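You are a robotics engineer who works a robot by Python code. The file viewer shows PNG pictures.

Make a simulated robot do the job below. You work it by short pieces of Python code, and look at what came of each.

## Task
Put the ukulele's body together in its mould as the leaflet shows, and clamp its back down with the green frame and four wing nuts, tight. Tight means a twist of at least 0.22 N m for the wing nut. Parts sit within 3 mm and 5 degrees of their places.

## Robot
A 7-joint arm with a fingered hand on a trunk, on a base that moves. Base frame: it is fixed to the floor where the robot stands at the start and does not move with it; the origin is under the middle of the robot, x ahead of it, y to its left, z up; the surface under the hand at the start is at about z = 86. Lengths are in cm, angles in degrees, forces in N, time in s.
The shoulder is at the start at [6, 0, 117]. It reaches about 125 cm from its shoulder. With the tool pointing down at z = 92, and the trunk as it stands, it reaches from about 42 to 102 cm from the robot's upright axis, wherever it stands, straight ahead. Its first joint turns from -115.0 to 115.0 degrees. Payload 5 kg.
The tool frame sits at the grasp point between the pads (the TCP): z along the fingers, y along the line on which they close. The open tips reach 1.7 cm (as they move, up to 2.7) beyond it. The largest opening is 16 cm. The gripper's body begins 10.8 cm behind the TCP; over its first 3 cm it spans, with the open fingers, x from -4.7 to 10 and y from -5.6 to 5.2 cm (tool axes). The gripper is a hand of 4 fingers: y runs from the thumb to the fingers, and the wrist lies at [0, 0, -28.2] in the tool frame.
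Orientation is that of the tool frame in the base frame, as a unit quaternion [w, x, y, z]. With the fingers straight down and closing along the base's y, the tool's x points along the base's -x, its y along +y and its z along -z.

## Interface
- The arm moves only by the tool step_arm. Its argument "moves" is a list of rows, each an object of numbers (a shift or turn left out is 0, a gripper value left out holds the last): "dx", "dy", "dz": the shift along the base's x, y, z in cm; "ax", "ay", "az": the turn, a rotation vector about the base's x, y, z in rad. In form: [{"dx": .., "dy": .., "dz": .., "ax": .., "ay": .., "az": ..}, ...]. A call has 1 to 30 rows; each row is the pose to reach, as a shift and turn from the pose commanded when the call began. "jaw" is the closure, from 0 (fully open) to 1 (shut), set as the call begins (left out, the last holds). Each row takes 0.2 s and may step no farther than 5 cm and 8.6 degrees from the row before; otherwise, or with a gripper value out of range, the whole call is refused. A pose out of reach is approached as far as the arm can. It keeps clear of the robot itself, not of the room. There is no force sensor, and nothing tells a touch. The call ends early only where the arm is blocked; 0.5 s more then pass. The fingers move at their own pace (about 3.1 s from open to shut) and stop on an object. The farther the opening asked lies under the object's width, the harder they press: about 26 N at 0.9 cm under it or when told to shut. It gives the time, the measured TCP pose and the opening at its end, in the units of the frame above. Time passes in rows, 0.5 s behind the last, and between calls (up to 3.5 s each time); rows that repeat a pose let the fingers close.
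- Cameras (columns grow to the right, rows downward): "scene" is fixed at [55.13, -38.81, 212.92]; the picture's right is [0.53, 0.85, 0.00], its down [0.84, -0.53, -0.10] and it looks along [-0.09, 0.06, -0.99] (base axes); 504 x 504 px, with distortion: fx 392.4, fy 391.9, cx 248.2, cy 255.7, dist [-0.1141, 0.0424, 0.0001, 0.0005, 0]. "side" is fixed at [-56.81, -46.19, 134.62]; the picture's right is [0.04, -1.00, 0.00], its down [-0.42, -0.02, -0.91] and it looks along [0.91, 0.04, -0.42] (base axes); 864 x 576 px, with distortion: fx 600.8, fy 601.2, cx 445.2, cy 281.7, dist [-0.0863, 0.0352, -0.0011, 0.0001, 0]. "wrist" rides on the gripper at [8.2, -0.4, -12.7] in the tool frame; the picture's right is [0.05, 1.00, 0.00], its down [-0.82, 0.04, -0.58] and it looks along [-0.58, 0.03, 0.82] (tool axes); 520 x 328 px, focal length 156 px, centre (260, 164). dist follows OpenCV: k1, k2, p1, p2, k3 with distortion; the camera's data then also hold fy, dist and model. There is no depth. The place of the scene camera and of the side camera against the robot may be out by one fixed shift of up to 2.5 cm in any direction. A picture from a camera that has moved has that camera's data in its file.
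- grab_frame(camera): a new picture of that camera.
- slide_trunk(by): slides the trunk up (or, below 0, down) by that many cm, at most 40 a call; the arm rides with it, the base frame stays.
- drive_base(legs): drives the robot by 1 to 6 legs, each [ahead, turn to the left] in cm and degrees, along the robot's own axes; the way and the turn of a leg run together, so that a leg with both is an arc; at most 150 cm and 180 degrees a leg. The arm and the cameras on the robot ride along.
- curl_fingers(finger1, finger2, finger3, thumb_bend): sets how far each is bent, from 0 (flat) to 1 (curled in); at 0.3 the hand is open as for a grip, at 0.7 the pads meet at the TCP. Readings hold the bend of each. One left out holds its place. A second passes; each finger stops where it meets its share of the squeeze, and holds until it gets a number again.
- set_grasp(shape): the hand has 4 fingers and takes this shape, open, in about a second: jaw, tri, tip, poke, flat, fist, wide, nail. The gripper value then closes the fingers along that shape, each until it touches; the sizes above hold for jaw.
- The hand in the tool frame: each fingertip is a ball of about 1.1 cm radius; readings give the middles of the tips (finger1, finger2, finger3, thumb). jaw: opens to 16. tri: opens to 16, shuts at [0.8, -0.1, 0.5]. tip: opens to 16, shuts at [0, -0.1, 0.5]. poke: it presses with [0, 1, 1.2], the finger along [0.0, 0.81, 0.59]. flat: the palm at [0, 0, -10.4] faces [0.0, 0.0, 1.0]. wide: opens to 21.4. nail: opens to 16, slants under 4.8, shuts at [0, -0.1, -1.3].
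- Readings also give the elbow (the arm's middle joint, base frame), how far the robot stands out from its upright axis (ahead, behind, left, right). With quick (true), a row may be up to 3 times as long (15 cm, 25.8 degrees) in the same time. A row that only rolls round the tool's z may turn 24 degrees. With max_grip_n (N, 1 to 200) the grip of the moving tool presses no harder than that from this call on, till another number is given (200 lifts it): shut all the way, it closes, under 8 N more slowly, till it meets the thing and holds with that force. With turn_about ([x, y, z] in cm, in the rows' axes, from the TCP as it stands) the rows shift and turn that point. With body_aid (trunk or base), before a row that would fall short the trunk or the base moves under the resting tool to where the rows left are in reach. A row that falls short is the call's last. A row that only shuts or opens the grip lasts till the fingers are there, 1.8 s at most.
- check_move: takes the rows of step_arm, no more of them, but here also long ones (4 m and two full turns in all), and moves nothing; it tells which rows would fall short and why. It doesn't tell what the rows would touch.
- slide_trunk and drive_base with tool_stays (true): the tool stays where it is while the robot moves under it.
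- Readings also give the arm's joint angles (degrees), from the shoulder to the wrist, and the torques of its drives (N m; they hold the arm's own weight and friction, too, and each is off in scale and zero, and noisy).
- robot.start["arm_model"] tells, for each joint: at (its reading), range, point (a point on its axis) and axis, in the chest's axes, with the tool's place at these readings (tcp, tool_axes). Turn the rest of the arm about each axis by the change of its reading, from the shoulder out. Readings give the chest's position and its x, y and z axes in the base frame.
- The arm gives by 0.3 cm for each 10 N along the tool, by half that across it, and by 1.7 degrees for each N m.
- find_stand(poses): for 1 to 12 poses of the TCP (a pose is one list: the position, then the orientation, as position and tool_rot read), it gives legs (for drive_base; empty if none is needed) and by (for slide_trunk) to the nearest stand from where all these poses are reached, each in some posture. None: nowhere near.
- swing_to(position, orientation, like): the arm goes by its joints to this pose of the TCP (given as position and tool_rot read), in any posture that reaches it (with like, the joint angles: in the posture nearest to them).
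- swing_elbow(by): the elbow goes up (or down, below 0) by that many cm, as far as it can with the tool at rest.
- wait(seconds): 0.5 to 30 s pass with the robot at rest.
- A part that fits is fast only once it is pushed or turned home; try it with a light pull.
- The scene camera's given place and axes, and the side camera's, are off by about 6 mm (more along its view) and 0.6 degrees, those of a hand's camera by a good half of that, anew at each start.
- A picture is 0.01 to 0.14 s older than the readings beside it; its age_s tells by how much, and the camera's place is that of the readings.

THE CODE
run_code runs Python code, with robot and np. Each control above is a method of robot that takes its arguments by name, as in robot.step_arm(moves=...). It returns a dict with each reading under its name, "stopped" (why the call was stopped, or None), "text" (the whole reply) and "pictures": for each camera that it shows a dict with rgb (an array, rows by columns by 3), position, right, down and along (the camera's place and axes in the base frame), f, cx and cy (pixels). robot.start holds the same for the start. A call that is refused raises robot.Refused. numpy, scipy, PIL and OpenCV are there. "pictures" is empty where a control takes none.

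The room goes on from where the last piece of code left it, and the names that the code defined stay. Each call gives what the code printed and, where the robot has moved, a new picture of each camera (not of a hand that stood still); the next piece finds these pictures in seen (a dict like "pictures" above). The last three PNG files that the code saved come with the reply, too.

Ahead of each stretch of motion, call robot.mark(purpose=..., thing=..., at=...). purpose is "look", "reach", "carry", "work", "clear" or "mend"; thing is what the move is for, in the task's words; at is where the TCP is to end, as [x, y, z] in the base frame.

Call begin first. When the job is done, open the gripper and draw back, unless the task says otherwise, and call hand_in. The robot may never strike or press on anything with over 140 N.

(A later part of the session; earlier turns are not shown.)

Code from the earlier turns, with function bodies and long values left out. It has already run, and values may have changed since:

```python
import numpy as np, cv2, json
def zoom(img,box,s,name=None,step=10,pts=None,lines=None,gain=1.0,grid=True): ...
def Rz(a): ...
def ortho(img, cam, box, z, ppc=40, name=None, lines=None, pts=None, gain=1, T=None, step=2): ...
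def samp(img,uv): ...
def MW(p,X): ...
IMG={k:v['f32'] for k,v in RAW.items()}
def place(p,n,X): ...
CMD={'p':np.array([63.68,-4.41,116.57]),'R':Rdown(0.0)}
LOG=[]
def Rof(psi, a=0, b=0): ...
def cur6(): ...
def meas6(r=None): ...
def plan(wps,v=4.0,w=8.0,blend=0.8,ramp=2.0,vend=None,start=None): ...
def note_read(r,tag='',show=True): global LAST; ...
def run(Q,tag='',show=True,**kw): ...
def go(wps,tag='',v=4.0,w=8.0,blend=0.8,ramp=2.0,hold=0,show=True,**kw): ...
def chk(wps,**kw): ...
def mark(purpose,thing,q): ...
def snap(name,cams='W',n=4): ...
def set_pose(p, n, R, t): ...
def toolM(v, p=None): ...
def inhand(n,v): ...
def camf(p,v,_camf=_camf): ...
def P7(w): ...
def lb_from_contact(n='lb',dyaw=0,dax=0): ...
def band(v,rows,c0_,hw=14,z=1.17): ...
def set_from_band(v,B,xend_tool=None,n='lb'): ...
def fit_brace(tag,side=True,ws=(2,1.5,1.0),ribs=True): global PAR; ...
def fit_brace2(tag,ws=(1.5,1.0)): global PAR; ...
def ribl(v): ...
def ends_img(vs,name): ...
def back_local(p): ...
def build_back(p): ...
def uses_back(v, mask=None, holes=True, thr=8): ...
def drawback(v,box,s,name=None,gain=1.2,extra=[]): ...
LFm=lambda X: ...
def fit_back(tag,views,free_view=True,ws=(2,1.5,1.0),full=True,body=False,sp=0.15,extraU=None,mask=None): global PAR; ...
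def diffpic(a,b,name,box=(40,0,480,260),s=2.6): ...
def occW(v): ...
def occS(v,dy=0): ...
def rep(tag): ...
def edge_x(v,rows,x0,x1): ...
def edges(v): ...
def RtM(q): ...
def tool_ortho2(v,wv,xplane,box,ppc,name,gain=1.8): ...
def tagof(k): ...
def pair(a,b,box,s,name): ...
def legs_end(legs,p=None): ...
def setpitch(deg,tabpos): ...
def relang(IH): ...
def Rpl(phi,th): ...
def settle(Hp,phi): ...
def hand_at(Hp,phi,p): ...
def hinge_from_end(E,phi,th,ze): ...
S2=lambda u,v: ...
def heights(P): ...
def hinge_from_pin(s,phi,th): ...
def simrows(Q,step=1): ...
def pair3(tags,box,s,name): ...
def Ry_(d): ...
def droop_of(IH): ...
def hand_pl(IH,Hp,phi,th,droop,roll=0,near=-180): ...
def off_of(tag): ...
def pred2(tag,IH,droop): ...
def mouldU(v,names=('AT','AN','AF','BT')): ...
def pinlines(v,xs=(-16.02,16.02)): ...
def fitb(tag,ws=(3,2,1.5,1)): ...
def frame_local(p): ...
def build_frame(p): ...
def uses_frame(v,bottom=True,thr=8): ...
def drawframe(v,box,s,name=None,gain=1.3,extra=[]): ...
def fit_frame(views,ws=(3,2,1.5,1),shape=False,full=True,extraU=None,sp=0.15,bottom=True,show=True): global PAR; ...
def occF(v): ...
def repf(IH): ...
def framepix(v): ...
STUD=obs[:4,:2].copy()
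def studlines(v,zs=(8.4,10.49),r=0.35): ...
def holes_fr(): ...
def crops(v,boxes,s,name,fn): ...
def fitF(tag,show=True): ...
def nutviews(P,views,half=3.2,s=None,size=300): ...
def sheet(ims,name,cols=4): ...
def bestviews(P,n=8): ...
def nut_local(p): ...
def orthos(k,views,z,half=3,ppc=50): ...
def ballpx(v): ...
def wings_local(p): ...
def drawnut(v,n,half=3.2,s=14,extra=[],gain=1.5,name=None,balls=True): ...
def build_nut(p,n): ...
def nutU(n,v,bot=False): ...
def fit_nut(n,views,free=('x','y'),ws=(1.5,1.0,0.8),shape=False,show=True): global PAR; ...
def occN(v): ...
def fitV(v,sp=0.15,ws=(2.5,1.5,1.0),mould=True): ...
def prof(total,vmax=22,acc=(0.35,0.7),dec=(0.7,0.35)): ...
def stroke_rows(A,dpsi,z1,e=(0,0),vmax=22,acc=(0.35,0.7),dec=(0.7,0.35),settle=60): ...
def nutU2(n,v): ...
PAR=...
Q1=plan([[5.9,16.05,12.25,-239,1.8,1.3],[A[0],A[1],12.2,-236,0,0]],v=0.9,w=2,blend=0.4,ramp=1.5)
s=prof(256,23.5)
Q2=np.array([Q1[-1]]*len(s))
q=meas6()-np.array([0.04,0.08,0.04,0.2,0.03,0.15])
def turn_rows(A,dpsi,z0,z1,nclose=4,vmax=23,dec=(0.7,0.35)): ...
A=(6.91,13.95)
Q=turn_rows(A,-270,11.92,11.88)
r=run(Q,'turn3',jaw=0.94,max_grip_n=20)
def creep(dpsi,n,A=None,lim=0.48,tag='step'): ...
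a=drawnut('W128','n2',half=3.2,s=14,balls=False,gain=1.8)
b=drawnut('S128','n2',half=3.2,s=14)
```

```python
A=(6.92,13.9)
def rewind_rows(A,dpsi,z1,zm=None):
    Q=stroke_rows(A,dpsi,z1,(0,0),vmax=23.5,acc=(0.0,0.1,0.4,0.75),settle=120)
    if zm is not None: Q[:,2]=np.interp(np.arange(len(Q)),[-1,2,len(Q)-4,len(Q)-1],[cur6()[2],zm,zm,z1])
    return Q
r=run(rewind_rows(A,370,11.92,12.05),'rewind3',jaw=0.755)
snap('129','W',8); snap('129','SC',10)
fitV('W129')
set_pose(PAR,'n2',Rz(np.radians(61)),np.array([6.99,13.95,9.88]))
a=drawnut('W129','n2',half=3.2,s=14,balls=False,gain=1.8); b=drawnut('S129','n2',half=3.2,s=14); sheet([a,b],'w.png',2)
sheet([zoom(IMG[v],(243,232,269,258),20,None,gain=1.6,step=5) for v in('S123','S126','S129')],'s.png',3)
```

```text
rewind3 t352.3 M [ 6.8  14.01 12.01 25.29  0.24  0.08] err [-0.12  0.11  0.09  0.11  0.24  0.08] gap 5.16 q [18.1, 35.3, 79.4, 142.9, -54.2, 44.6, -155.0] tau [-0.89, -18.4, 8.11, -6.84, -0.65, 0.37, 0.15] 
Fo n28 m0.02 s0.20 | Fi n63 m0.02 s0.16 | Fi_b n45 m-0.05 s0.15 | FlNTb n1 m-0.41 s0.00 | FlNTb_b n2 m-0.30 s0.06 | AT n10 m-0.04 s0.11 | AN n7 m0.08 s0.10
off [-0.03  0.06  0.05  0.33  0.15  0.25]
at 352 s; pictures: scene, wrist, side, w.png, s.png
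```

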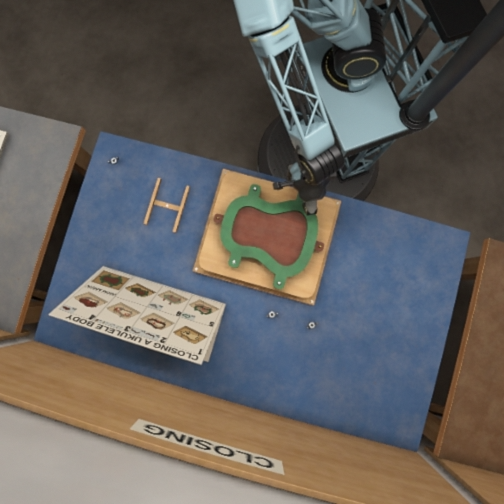

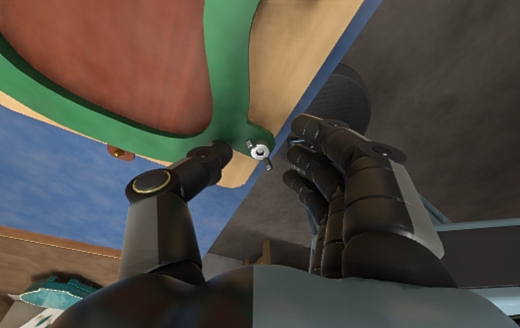

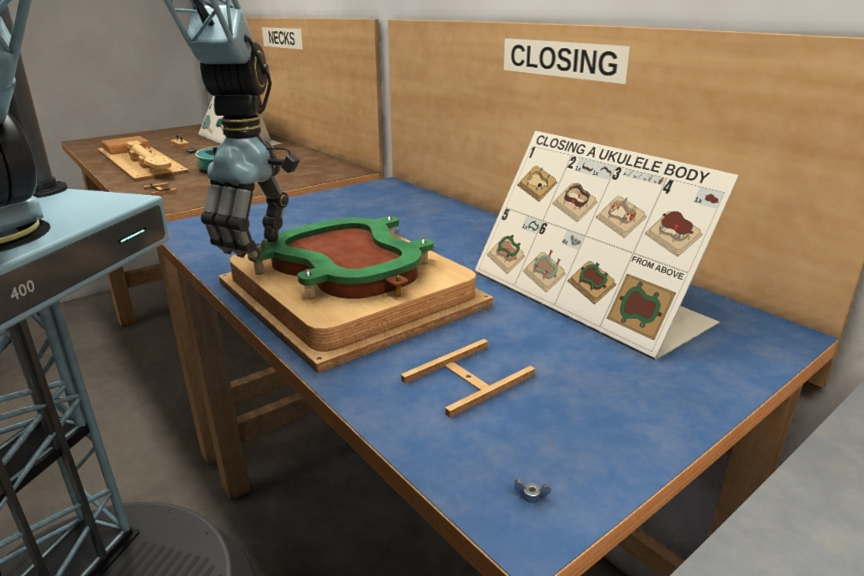

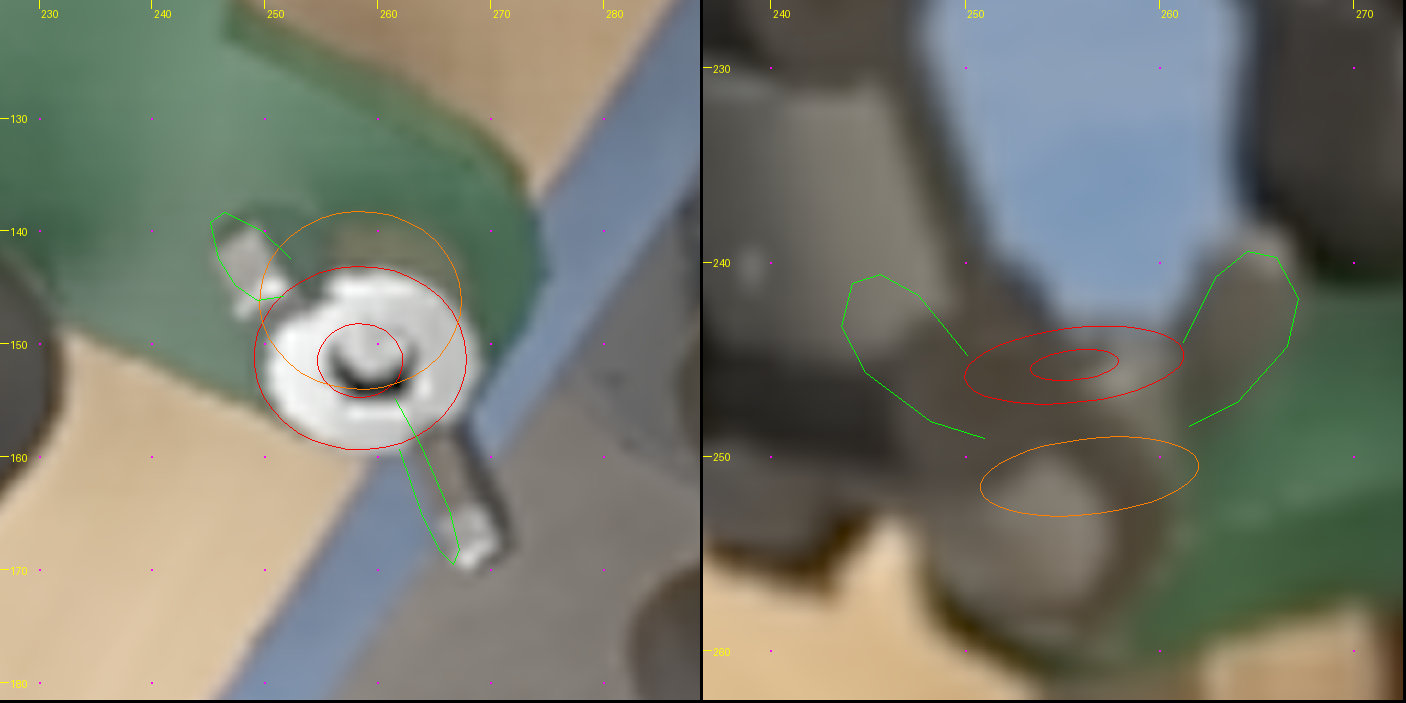

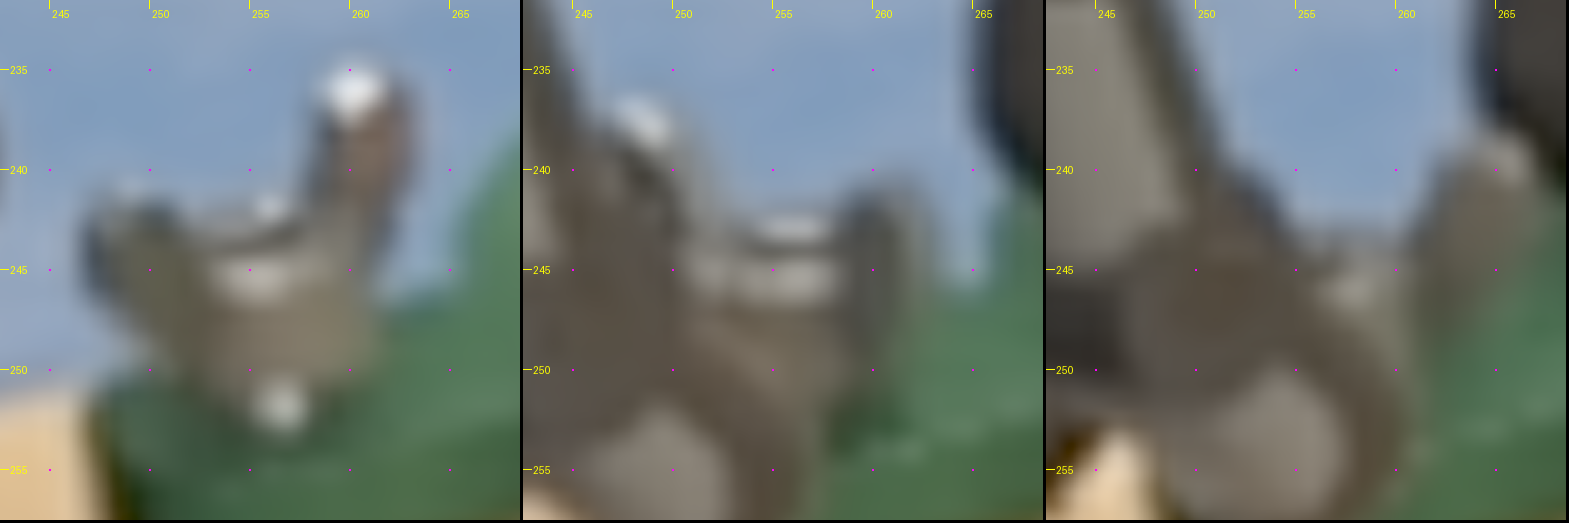

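```python
A=(6.92,13.9)
r=run(turn_rows(A,-100,11.9,11.88),'turn4',jaw=0.93,max_grip_n=20)
if r['joint torques'][6]<0.48: hit=creep(-20,12)
snap('130','W',8); snap('130','SC',6)
zoom(IMG['W130'],(225,120,295,185),12,'w.png',gain=1.8)
```

```text
turn4 t356.1 M [  6.8   14.02  11.99 -74.8    0.02  -0.26] err [-0.12  0.12  0.11  0.03  0.02 -0.26] gap 1.65 q [3.7, 18.0, 57.8, 143.1, -30.4, 30.6, -79.1] tau [-0.87, -15.0, 4.27, -6.1, -0.39, 0.61, 0.17] 
psi -94.8 err [-0.13  0.12  0.1   0.04  0.    0.  ] j7 -63.1 tau [-1.12, -13.47, 4.33, -6.29, -0.5, 0.27, 0.18] gap 1.65 [-0.02, 1.82, 0.54] [0.0, -1.92, 0.29]
psi -114.8 err [-0.13  0.14  0.08 -0.06 -0.25  0.07] j7 -46.8 tau [-0.82, -15.69, 2.4, -6.89, -0.41, 0.33, 0.18] gap 1.65 [-0.02, 1.82, 0.54] [0.0, -1.92, 0.29]
psi -134.8 err [-0.11  0.12  0.04  0.03  0.   -0.11] j7 -29.7 tau [-0.82, -15.6, 3.93, -7.59, -0.47, 0.08, 0.25] gap 1.72 [-0.02, 1.82, 0.54] [0.0, -1.92, 0.29]
psi -154.8 err [-0.12  0.14  0.09 -0.14  0.1  -0.13] j7 -12.5 tau [-0.36, -16.64, 2.6, -7.82, -0.45, 0.09, 0.16] gap 1.58 [-0.02, 1.82, 0.63] [-0.01, -1.99, 0.37]
psi -174.8 err [-0.11  0.17  0.09 -0.21  0.11 -0.04] j7 5.0 tau [-1.43, -15.49, 2.53, -7.65, -0.62, 0.13, 0.2] gap 1.57 [0.06, 1.91, 0.67] [-0.01, -1.99, 0.37]
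psi -194.8 err [-0.08  0.14  0.09 -0.13  0.15 -0.21] j7 22.7 tau [-0.57, -17.06, 2.9, -8.13, -0.47, -0.37, 0.17] gap 1.57 [-0.04, 1.8, 0.63] [-0.01, -1.99, 0.37]
psi -214.8 err [-0.06  0.15  0.08 -0.19 -0.11  0.23] j7 41.7 tau [-1.17, -17.07, 1.19, -8.53, -0.77, -0.05, 0.13] gap 1.61 [-0.03, 1.79, 0.74] [-0.07, -1.98, 0.45]
psi -234.8 err [-0.06  0.16  0.05  0.06  0.09  0.24] j7 59.4 tau [-1.24, -18.18, 1.3, -8.77, -1.13, -0.25, 0.27] gap 1.66 [0.05, 1.79, 0.59] [0.01, -1.89, 0.41]
psi -254.8 err [ 0.01  0.2   0.11  0.03 -0.1  -0.06] j7 77.4 tau [-1.27, -17.7, 1.27, -8.52, -0.86, -0.31, 0.17] gap 1.67 [0.05, 1.79, 0.59] [0.01, -1.89, 0.41]
psi -274.8 err [ 0.    0.2   0.12 -0.06 -0.11 -0.04] j7 95.4 tau [0.26, -17.72, 0.55, -8.87, -0.95, -0.25, -0.08] gap 1.65 [0.05, 1.79, 0.59] [0.01, -1.89, 0.41]
psi -294.8 err [ 0.03  0.16  0.11 -0.06  0.09  0.14] j7 114.4 tau [0.23, -18.23, -0.46, -9.14, -1.02, -0.1, 0.13] gap 1.6 [0.05, 1.79, 0.59] [0.01, -1.89, 0.41]
psi -314.8 err [ 0.01  0.15  0.11  0.11 -0.    0.11] j7 132.6 tau [0.54, -18.2, -0.45, -8.84, -1.06, -0.12, 0.1] gap 1.62 [0.05, 1.79, 0.59] [0.01, -1.89, 0.41]
at 366 s; pictures: scene, wrist, side, w.png
```

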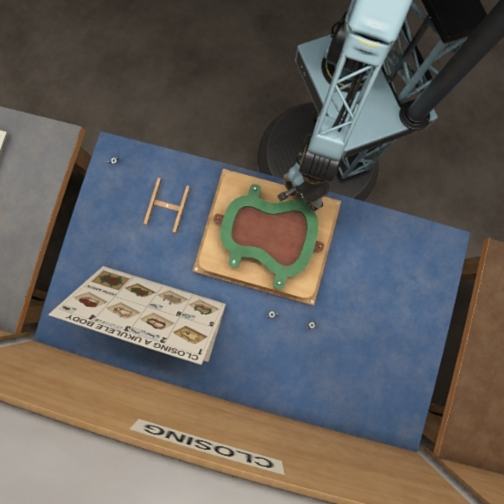

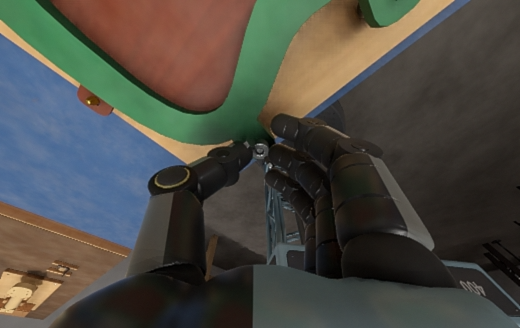

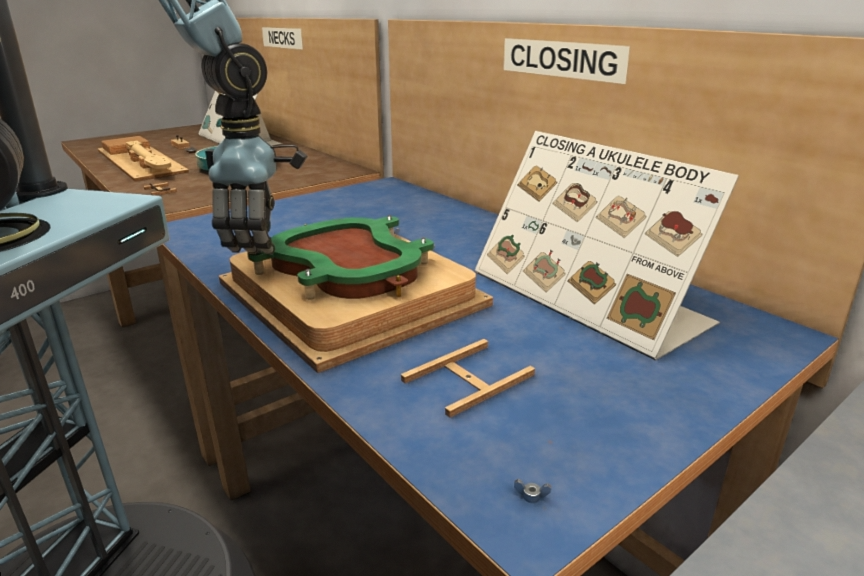

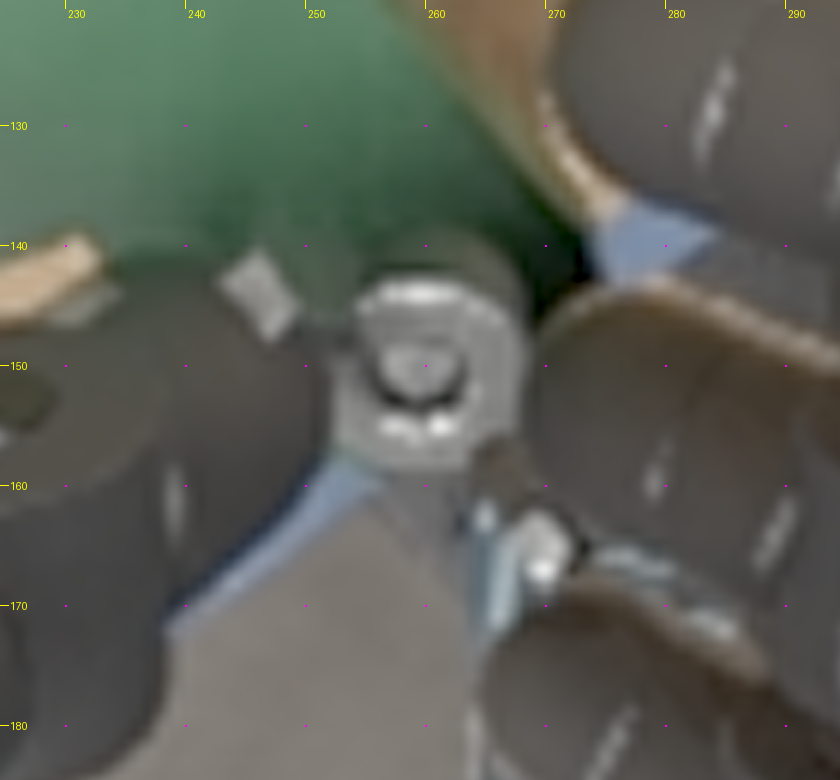

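```python
hit=creep(-15,2)
if not hit:
    r=run(rewind_rows(A,370,11.92,12.05),'rewind4',jaw=0.755)
snap('131','W',8); snap('131','SC',10)
sheet([zoom(IMG[v],(243,232,269,258),20,None,gain=1.6,step=5) for v in('S126','S129','S131')],'s.png',3)
sheet([zoom(IMG[v],(243,133,276,173),15,None,gain=1.0,step=5) for v in('W126','W129','W131')],'w.png',3)
```

```text
psi -329.8 err [-0.1   0.04  0.12  0.04  0.11 -0.01] j7 146.4 tau [-0.1, -18.39, -0.11, -8.17, -0.82, -0.13, 0.15] gap 1.63 [0.01, 1.89, 0.61] [-0.02, -1.88, 0.33]
psi -344.8 err [-0.12  0.07  0.12 -0.17  0.2  -0.16] j7 160.2 tau [-0.23, -16.98, -0.55, -7.71, -1.03, 0.28, 0.17] gap 1.67 [0.01, 1.89, 0.61] [-0.01, -1.89, 0.43]
rewind4 t374.2 M [ 6.85 14.08 11.99 25.19  0.03  0.23] err [-0.07  0.18  0.07  0.01  0.03  0.23] gap 5.24 q [17.9, 33.8, 78.7, 143.1, -53.2, 43.3, -155.9] tau [-2.01, -18.58, 7.03, -7.05, -0.64, 0.51, 0.12]
at 374 s; pictures: scene, wrist, side, s.png, w.png
```

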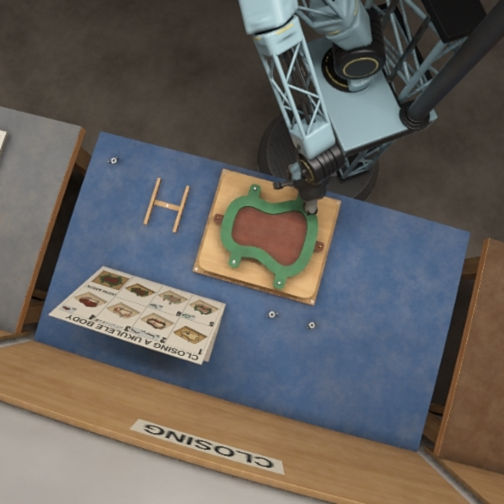

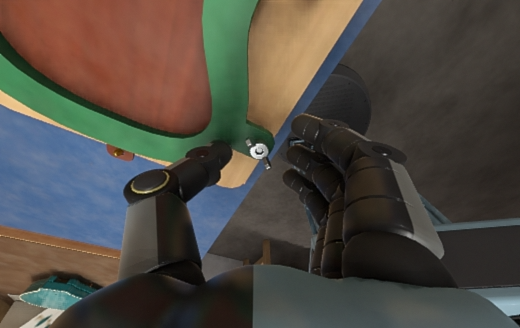

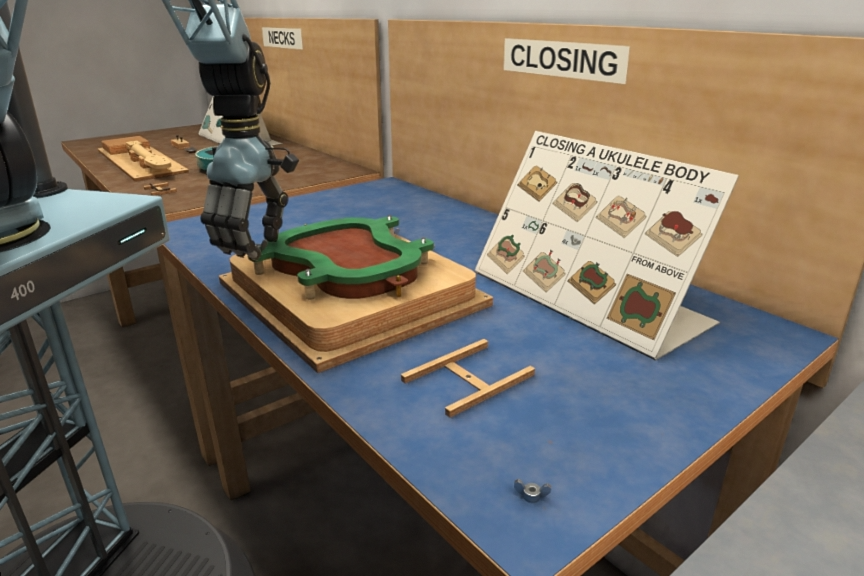

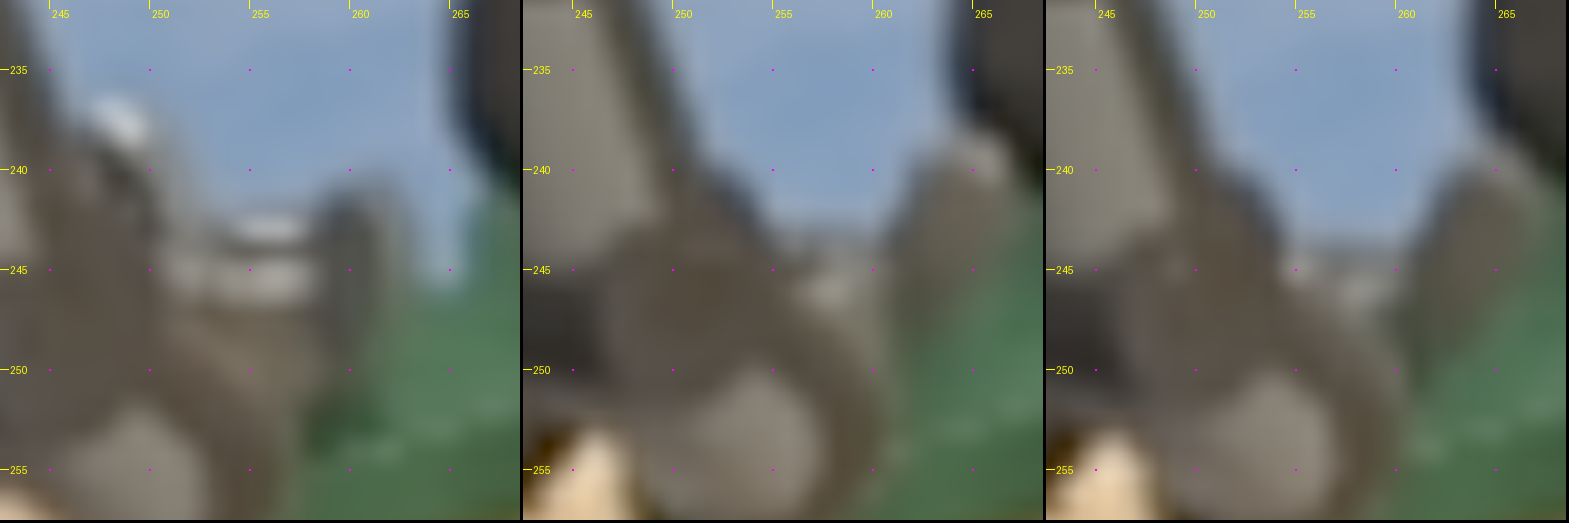

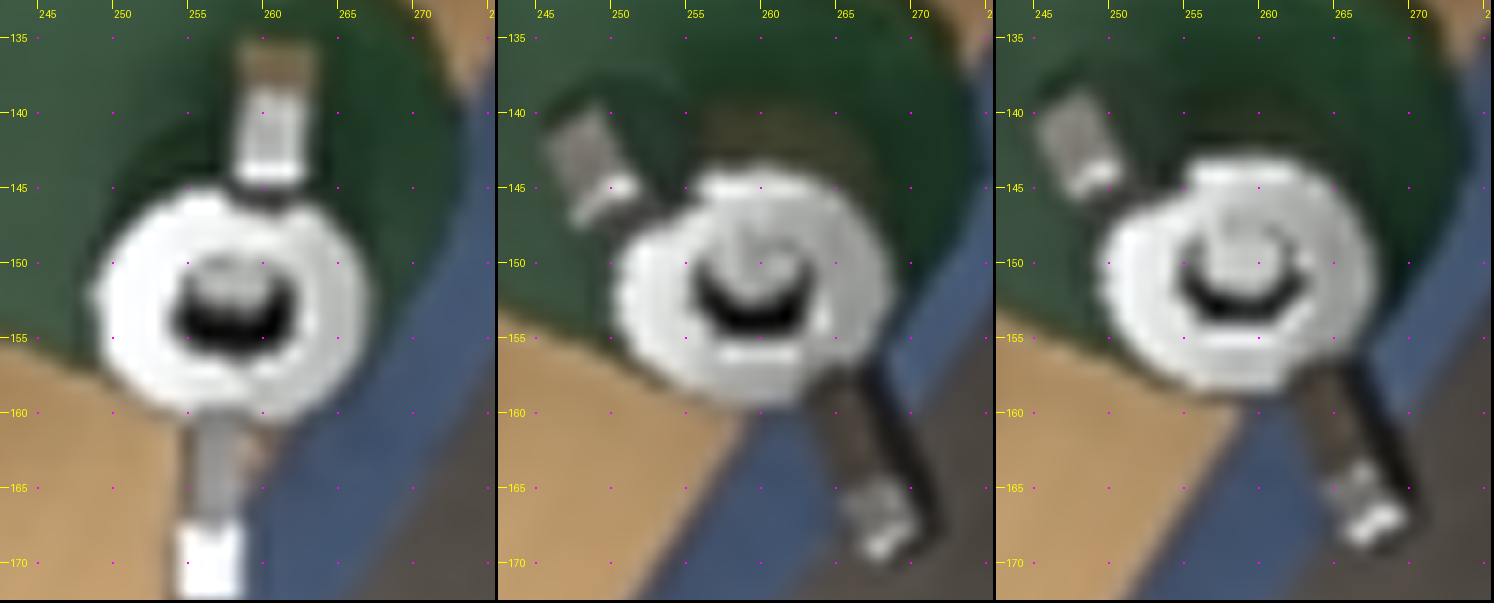

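```python
def edge_y(v,xs,y0,y1):
    im=IMG[v]; ch=im[...,2]-im[...,0]; ys=np.arange(y0,y1,0.05); out=[]
    for x in xs:
        p=samp(ch[...,None].astype(np.float32),np.c_[0*ys+x,ys])[...,0]; hi=p[:20].mean(); lo=0; k=np.argmax(p<(hi+lo)/2); out.append(ys[k])
    return np.array(out)
c=camf(PAR,'S131'); set_pose(PAR,'n2',np.eye(3),np.array([6.99,13.95,9.8])); uv=c.proj(place(PAR,'n2',nut_local(PAR)['top'])); print('model far edge at z=9.8',uv[:,1].min().round(2),'px/cm',(c.proj(MW(PAR,np.array([[6.99,13.95,10.8],[6.99,13.95,11.8]])))[:,1]@[1,-1]).round(2))
for v in('S123','S126','S129','S131'): print(v,edge_y(v,[255,256,257,258,259],239,247).round(2))
for v in('S129','S131'): print(v,edge_y(v,[261.5,262,262.5],236,247).round(2))
# frame's top edge near the lug, to see if it is pressed down
for v in('S116','S120','S123','S129','S131'):
    im=IMG[v]; ch=(im[...,2]-im[...,1]); ys=np.arange(220,236,0.05); o=[]
    for x in(285,295,305):
        p=samp(ch[...,None].astype(np.float32),np.c_[0*ys+x,ys])[...,0]; o.append(ys[np.argmax(p<(p[:20].mean()+p[-20:].mean())/2)])
    print(v,np.round(o,2))
```

```text
model far edge at z=9.8 243.74 px/cm 5.4
S123 [241.4  241.25 241.15 240.95 240.  ]
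S126 [241.85 241.8  241.75 241.55 241.3 ]
S129 [242.05 242.35 242.5  242.55 242.65]
S131 [242.75 243.05 243.15 243.25 243.25]
S129 [240.8 239.9 239.3]
S131 [241.8  241.05 240.4 ]
S116 [230.45 226.8  223.7 ]
S120 [230.35 226.7  223.2 ]
S123 [224.65 226.85 223.25]
S129 [230.3  226.65 223.25]
S131 [230.3  226.65 223.25]
at 374 s; pictures: none, as the robot has not moved
```

```python
r=run(turn_rows(A,-180,11.88,11.86),'turn5',jaw=0.93,max_grip_n=20)
if r['joint torques'][6]<0.42: hit=creep(-20,9,lim=0.42)
snap('132','W',8); snap('132','SC',6)
zoom(IMG['W132'],(225,120,295,185),12,'w.png',gain=1.8)
```

```text
turn5 t378.7 M [   6.91   13.99   11.92 -154.97   -0.16   -0.32] err [-0.01  0.09  0.06 -0.14 -0.16 -0.32] gap 1.34 q [-14.9, 12.5, 36.6, 143.1, -15.7, 27.6, -13.5] tau [-1.33, -16.9, 2.29, -7.51, -0.6, 0.14, 0.32] 
psi -174.8 err [-0.    0.09  0.06  0.04 -0.07 -0.22] j7 3.9 tau [-1.73, -17.03, 2.34, -7.53, -0.42, -0.01, 0.08] gap 1.34 [-0.08, 1.83, 0.69] [-0.01, -2.11, 0.54]
psi -194.8 err [-0.03  0.1   0.05 -0.13 -0.16 -0.3 ] j7 22.0 tau [-1.58, -17.8, 1.81, -8.01, -0.78, 0.02, 0.23] gap 1.34 [-0.08, 1.83, 0.69] [-0.01, -2.11, 0.54]
psi -214.8 err [-0.01  0.09  0.04 -0.19 -0.3  -0.2 ] j7 40.2 tau [-1.59, -17.18, 2.77, -7.57, -0.69, -0.02, 0.23] gap 1.39 [-0.08, 1.83, 0.69] [-0.01, -2.11, 0.54]
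psi -234.8 err [ 0.01  0.09  0.11 -0.06 -0.25 -0.07] j7 58.4 tau [-1.4, -17.39, 2.12, -8.82, -0.45, -0.19, 0.16] gap 1.38 [-0.08, 1.83, 0.69] [0.01, -2.2, 0.41]
psi -254.8 err [ 0.02  0.13  0.06 -0.08 -0.19 -0.12] j7 76.7 tau [-0.73, -18.49, 1.73, -8.68, -0.53, -0.05, 0.07] gap 1.41 [-0.08, 1.83, 0.69] [0.01, -2.2, 0.41]
psi -274.8 err [ 0.01  0.13  0.08  0.04 -0.17 -0.19] j7 95.0 tau [-0.52, -17.65, 0.01, -9.77, -0.84, -0.58, 0.13] gap 1.37 [-0.08, 1.83, 0.69] [0.06, -2.22, 0.57]
psi -294.8 err [-0.03  0.23  0.16  0.42  0.2   0.16] j7 113.9 tau [0.43, -18.72, -0.14, -9.26, -1.01, -0.57, 0.42] gap 1.37 [-0.03, 1.98, 0.74] [0.06, -2.22, 0.57]
psi -314.8 err [0.02 0.23 0.19 0.68 0.11 0.12] j7 131.9 tau [-0.21, -18.46, -0.08, -7.58, -0.23, 0.04, 0.56] gap 1.39 [0.03, 2.01, 0.75] [0.06, -2.22, 0.57]
at 385 s; pictures: scene, wrist, side, w.png
```

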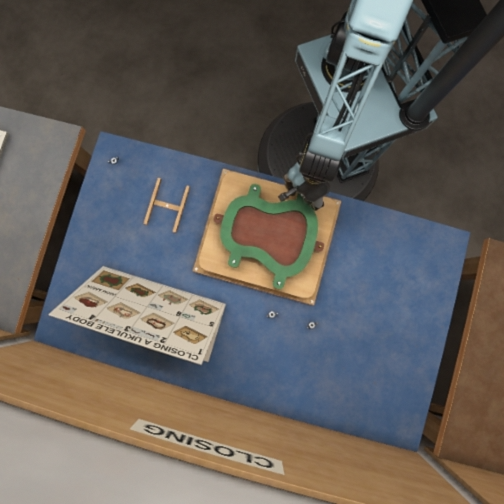

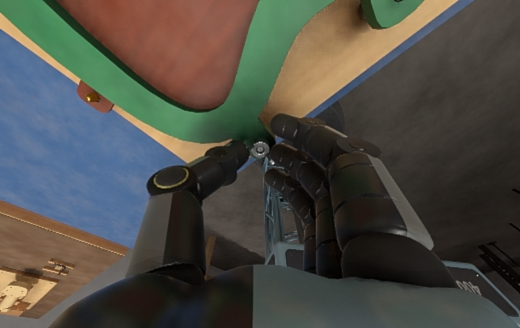

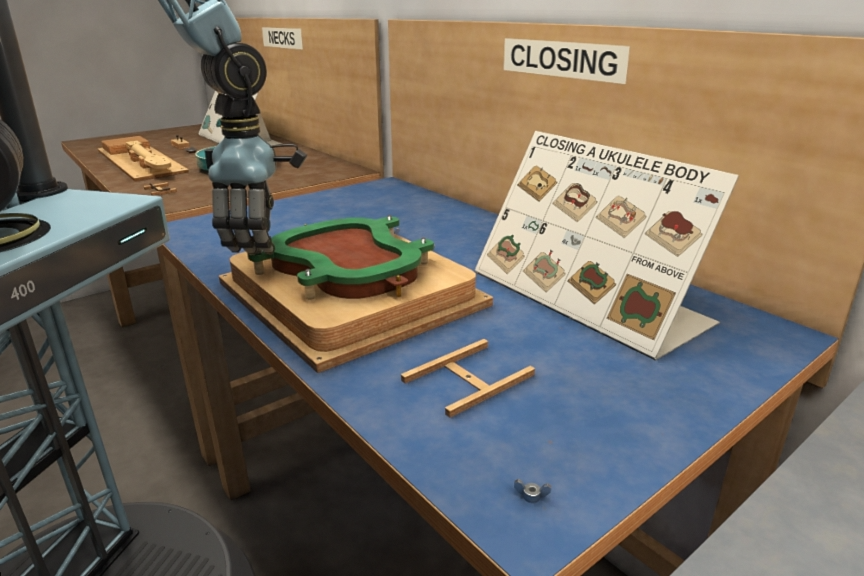

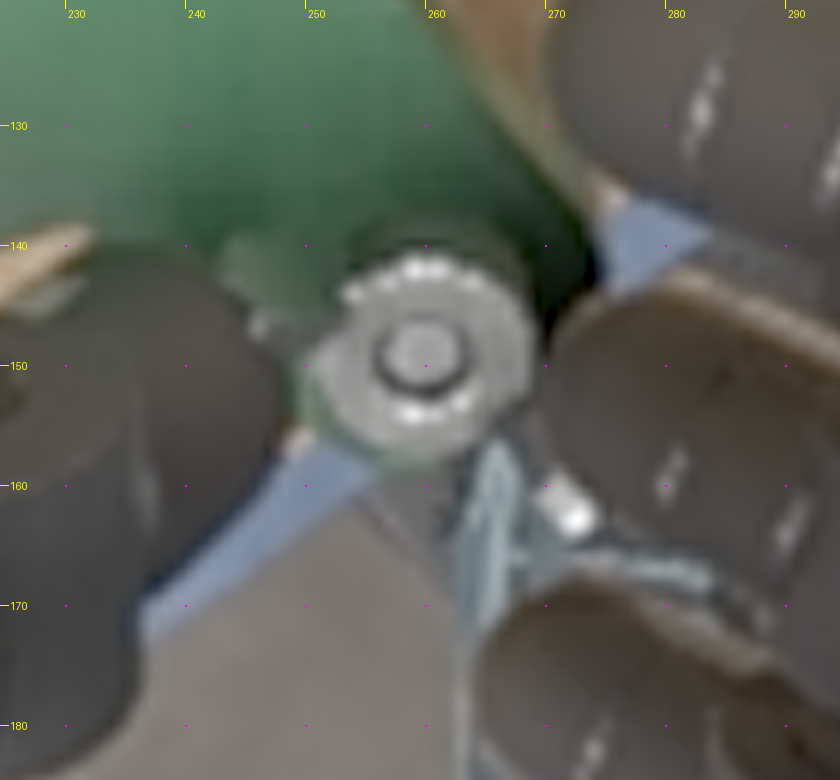

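```python
g=robot.grab_frame(camera='wrist'); print([k for k in g if k!='pictures'])
for i in range(2):
    r=robot.wait(seconds=0.5); note_read(r,'hold')
T7=[(L['joint torques'][6],L['tag']) for L in LOG if L['t']>303 and L['t']<382 and L['tag'] not in('rewind2',)]
print(np.mean([a for a,b in T7]),np.std([a for a,b in T7]),len(T7))
```

```text
['stopped', 'text', 'taken']
hold t385.3 M [   6.94   14.13   12.05 -313.82    0.11    0.12] err [0.02 0.23 0.19 1.   0.11 0.12] gap 1.39 q [-45.5, 10.2, 4.2, 143.1, -1.8, 26.8, 131.8] tau [-0.5, -18.16, 1.46, -7.19, -0.28, 0.35, 0.62] 
hold t385.8 M [   6.94   14.13   12.05 -313.82    0.11    0.12] err [0.02 0.23 0.19 1.   0.11 0.12] gap 1.39 q [-45.5, 10.2, 4.2, 143.1, -1.8, 26.8, 131.7] tau [-0.52, -18.04, -0.25, -6.97, -0.29, 0.28, 0.79] 
0.18684210526315792 0.08062601327500014 38
at 386 s; pictures: scene, wrist, side
```

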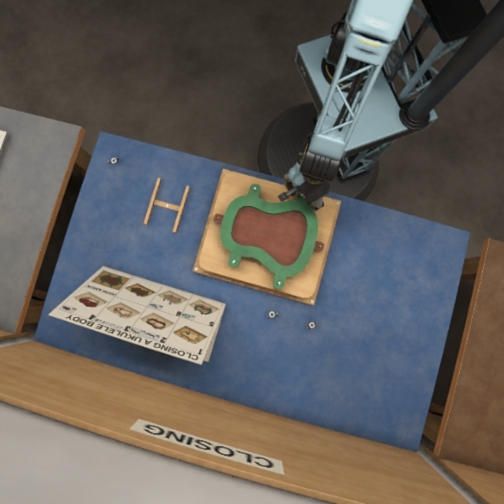

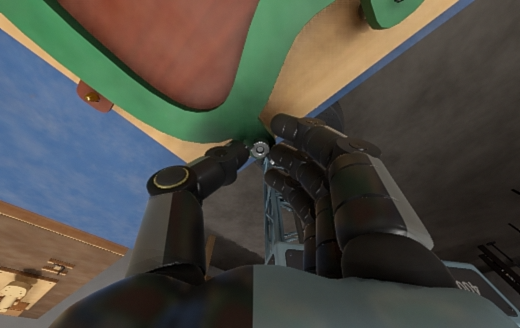

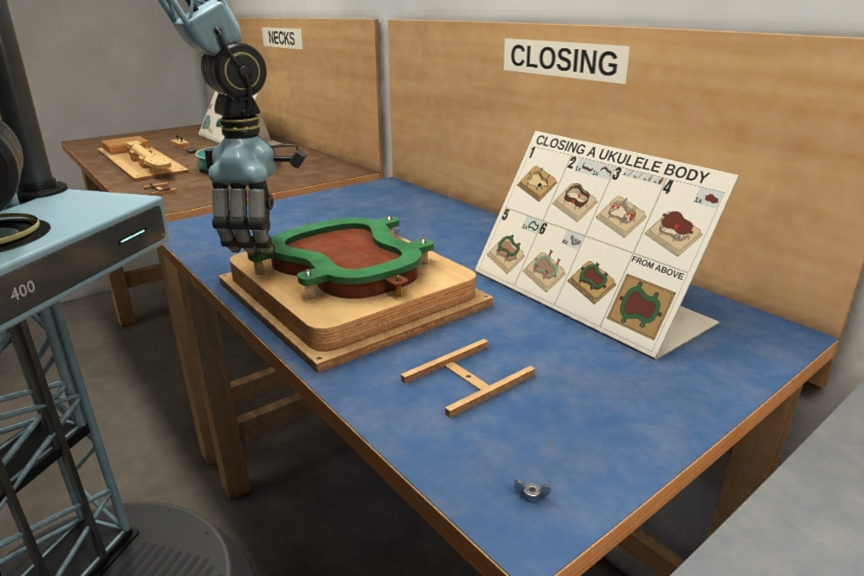

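```python
def side_tool(tag,xplane=0):
    v='S'+tag; c=camf(PAR,v); Rt,tt=toolM('W'+tag)
    T=lambda X: MW(PAR,np.stack([np.full_like(X[...,0],xplane),X[...,0],-X[...,1]],-1)@Rt.T+tt)
    return ortho(IMG[v],c,(-11,12,-3,16),0,32,None,T=T,step=1,gain=1.5)
sheet([side_tool('120'),side_tool('123')],'s.png',2)
sheet(orthos('n3',['C131'],1.07,half=4,ppc=60)+orthos('n4',['C131'],1.07,half=4,ppc=60),'c.png',2)
```

```text
at 386 s; pictures: s.png, c.png
```

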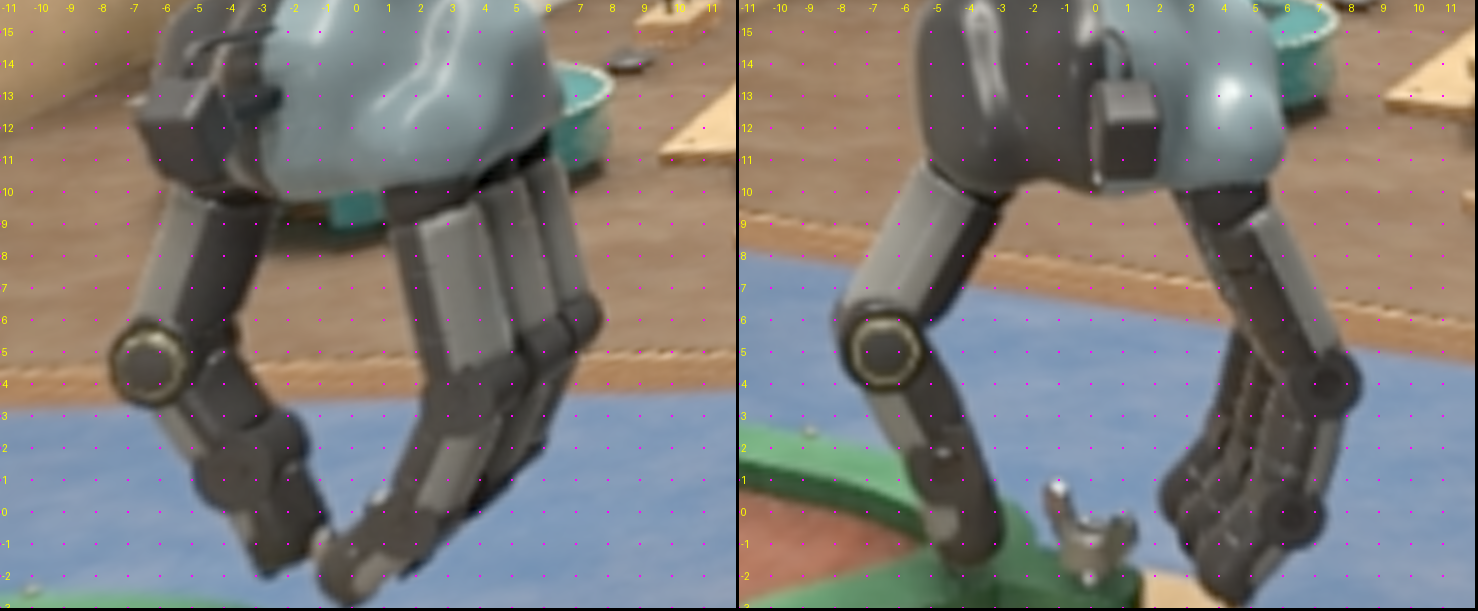

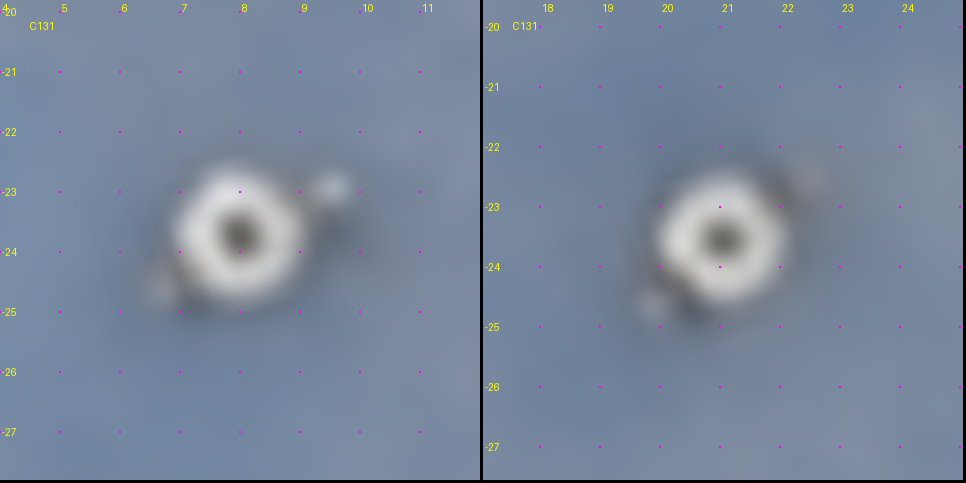

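```python
NUT={'NT':dict(total=1528,wing=cur6()[3]+57)}
c=cur6(); Q=np.array([c]*5); Q[:,2]+=[0.0,0.15,0.8,1.9,2.9]; Q[:,3]+=[2,6,13,21,29]
mark('clear','wing nut',Q[-1])
r=run(Q,'off NT',jaw=0.84)
mark('reach','wing nut',[8.0,-23.8,1.65])
Q=chk([[7.2,8,15.3,-262,0,0],[7.9,-20,15,-150,0,0],[7.95,-23.9,12,-140,0,0],[7.95,-23.9,4.3,-140,0,0]],v=3.0,w=8.3,blend=0.7)
r=run(Q,'over n3')
snap('133','W',6); snap('133','SC',6)
fit_nut('n3',['W133'],ws=(2.5,1.5,1.0,0.8)); print(inhand('n3','W133')[1].round(3),off_of('133').round(2))
drawnut('W133','n3',half=4.5,s=18,name='w.png')
```

```text
off NT t387.2 M [   6.85   13.99   14.91 -285.88   -0.17    0.19] err [-0.07  0.09  0.15 -0.06 -0.17  0.19] gap 3.35 q [-41.0, 6.6, 8.8, 142.1, -2.4, 31.2, 104.2] tau [-0.23, -15.91, 0.84, -9.26, -0.63, 0.52, 0.28] 
23 rows: every row is in reach
over n3 t392.3 M [   7.95  -23.88    4.31 -139.99   -0.12   -0.34] err [ 0.    0.02  0.01  0.01 -0.12 -0.34] gap 3.38 q [-31.2, 51.8, 32.3, 87.4, -32.7, 50.3, -18.6] tau [0.14, -42.13, 8.21, -9.41, -0.67, 0.28, 0.22] 
n3top/W133 n26 m0.02 s0.11 | n3hole/W133 n37 m0.00 s0.09 | 
{'n3x': (8.038, 0.007), 'n3y': (-23.851, 0.007)}
[-0.061 -0.154  4.378] [ 0.21 -0.02  0.08  0.08 -0.15 -0.36]
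at 392 s; pictures: scene, wrist, side, w.png
```

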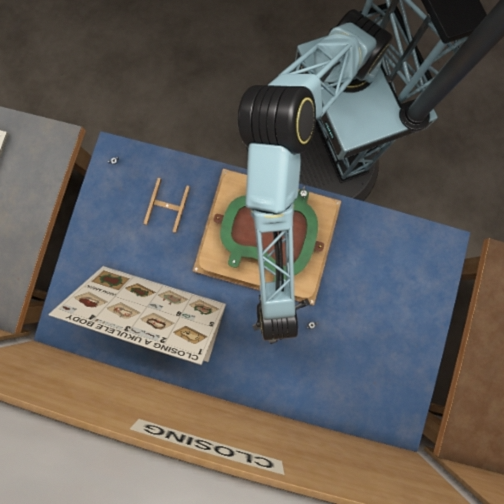

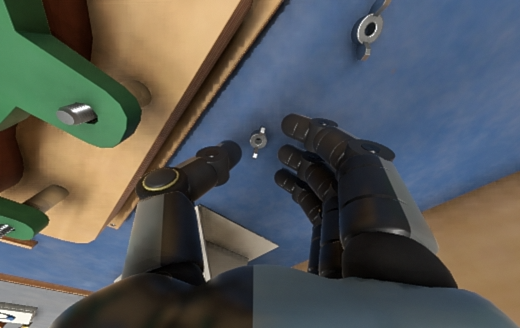

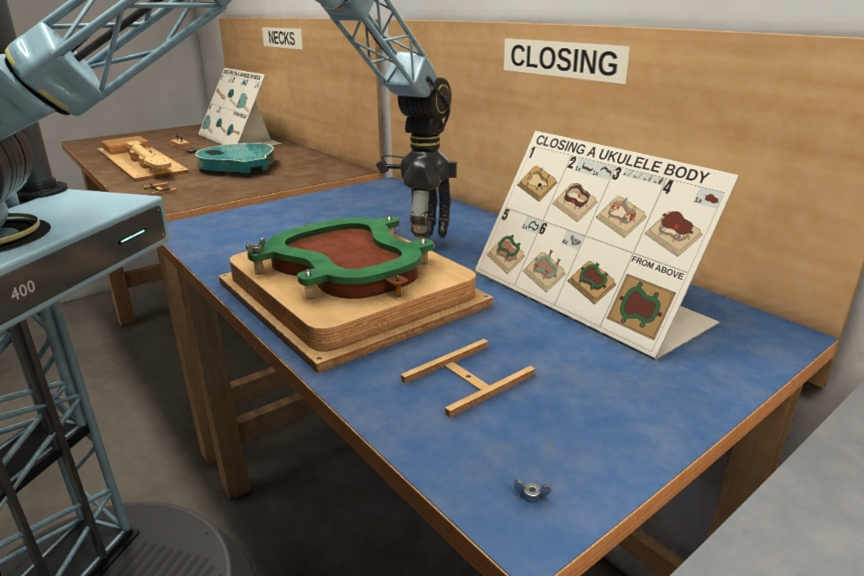

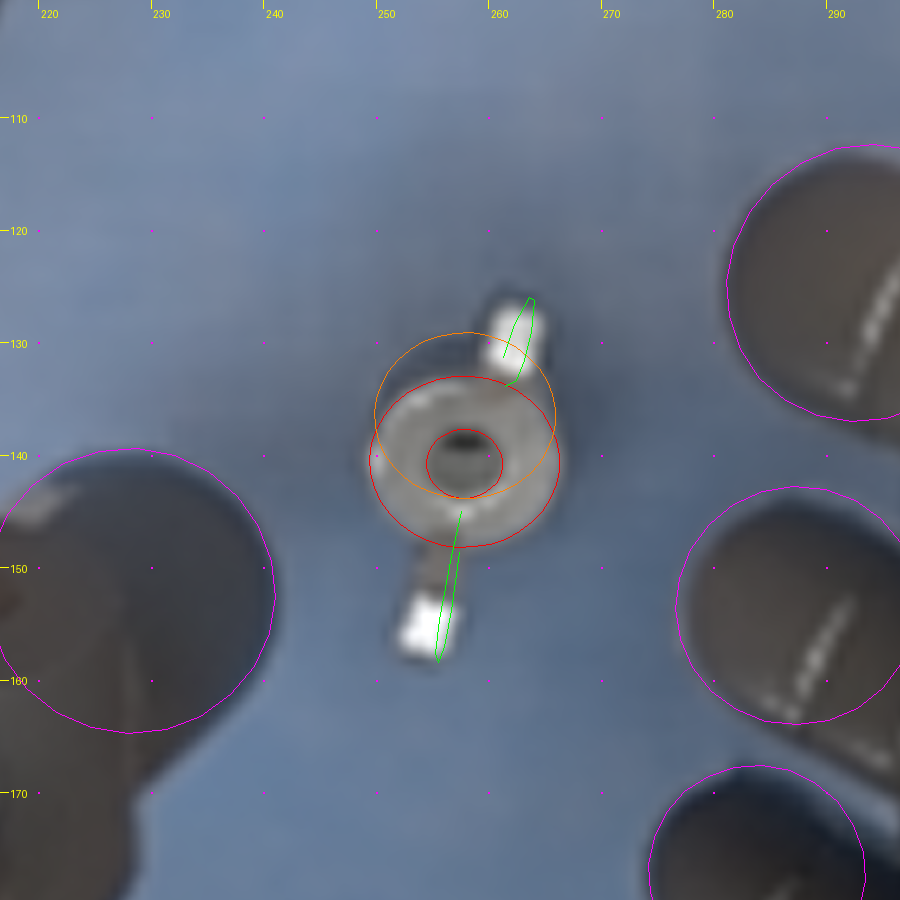

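```python
def pick_nut(n,tagH,tag,stud,z=1.62,aim=(-0.06,-0.03)):
    e=inhand(n,'W'+tagH)[1][:2]-np.array(aim); c=cur6(); d=(RtM(c)@np.r_[e,0])[:2]
    r0=go([[c[0]+d[0],c[1]+d[1],z,c[3],0,0]],'down at nut',v=1.0,ramp=2); print(r0['fingertips'])
    r=run(np.array([cur6()]*3),'pinch nut',jaw=0.945,max_grip_n=8); print(r['fingertips'])
    snap(tag+'a','W',4); fit_nut(n,['W'+tag+'a'],show=False); IH=inhand(n,'W'+tag+'a'); print('in hand',IH[1].round(3))
    f=r['fingertips']; assert 3.5<f[1][1]-f[3][1]<4.1 and abs(IH[1][0])<0.25
    mark('carry','wing nut',[stud[0],stud[1],12.1])
    Q=np.array([cur6()]*6); Q[:,2]=[1.95,2.5,3.3,4.1,4.9,5.4]
    r=run(Q,'lift nut'); print(r['fingertips'])
    snap(tag,'W',6)
    sheet([zoom(IMG['W'+tag+s_],(235,125,285,180),12,None,gain=1.6) for s_ in('a','')],'w.png',2)
    return IH
print(STUD)
IHn3=pick_nut('n3','133','134',(-7.5,-11.44))
```

```text
[[ -7.5   11.44]
 [ -7.5  -11.44]
 [  6.98  13.94]
 [  6.98 -13.94]]
down at nut t393.5 M [   7.79  -23.82    1.92 -139.99   -0.12   -0.23] err [-0.08 -0.01  0.3   0.01 -0.12 -0.23] gap 3.4 q [-31.3, 53.7, 32.0, 87.7, -34.3, 48.6, -17.6] tau [-1.48, -39.1, 8.11, -8.15, -0.16, 0.18, 0.3] 
[[3.06, 2.84, 0.56], [0.08, 2.79, 0.63], [-2.96, 2.87, 0.6], [0.08, -2.98, 0.37]]
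pinch nut t394.6 M [   7.75  -23.73    1.69 -139.99   -0.12   -0.34] err [-0.12  0.08  0.07  0.01 -0.12 -0.34] gap 1.8 q [-31.3, 53.7, 31.9, 87.7, -34.3, 48.5, -17.6] tau [-0.65, -41.86, 9.11, -9.04, -0.53, 0.22, 0.24] 
[[2.98, 1.54, 0.47], [0.02, 1.92, 0.58], [-3.05, 1.68, 0.52], [0.04, -1.83, 0.35]]
in hand [0.046 0.123 1.664]
lift nut t396.3 M [   7.75  -23.75    5.41 -139.99   -0.12   -0.34] err [-0.12  0.05  0.01  0.01 -0.12 -0.34] gap 1.34 q [-30.5, 51.0, 33.1, 87.7, -32.8, 51.0, -18.7] tau [-1.94, -41.17, 8.59, -10.19, -0.46, 0.44, 0.17] 
[[3.06, 1.41, 0.5], [-0.06, 1.86, 0.72], [-2.99, 1.31, 0.49], [0.04, -1.83, 0.35]]
at 396 s; pictures: scene, wrist, side, w.png
```

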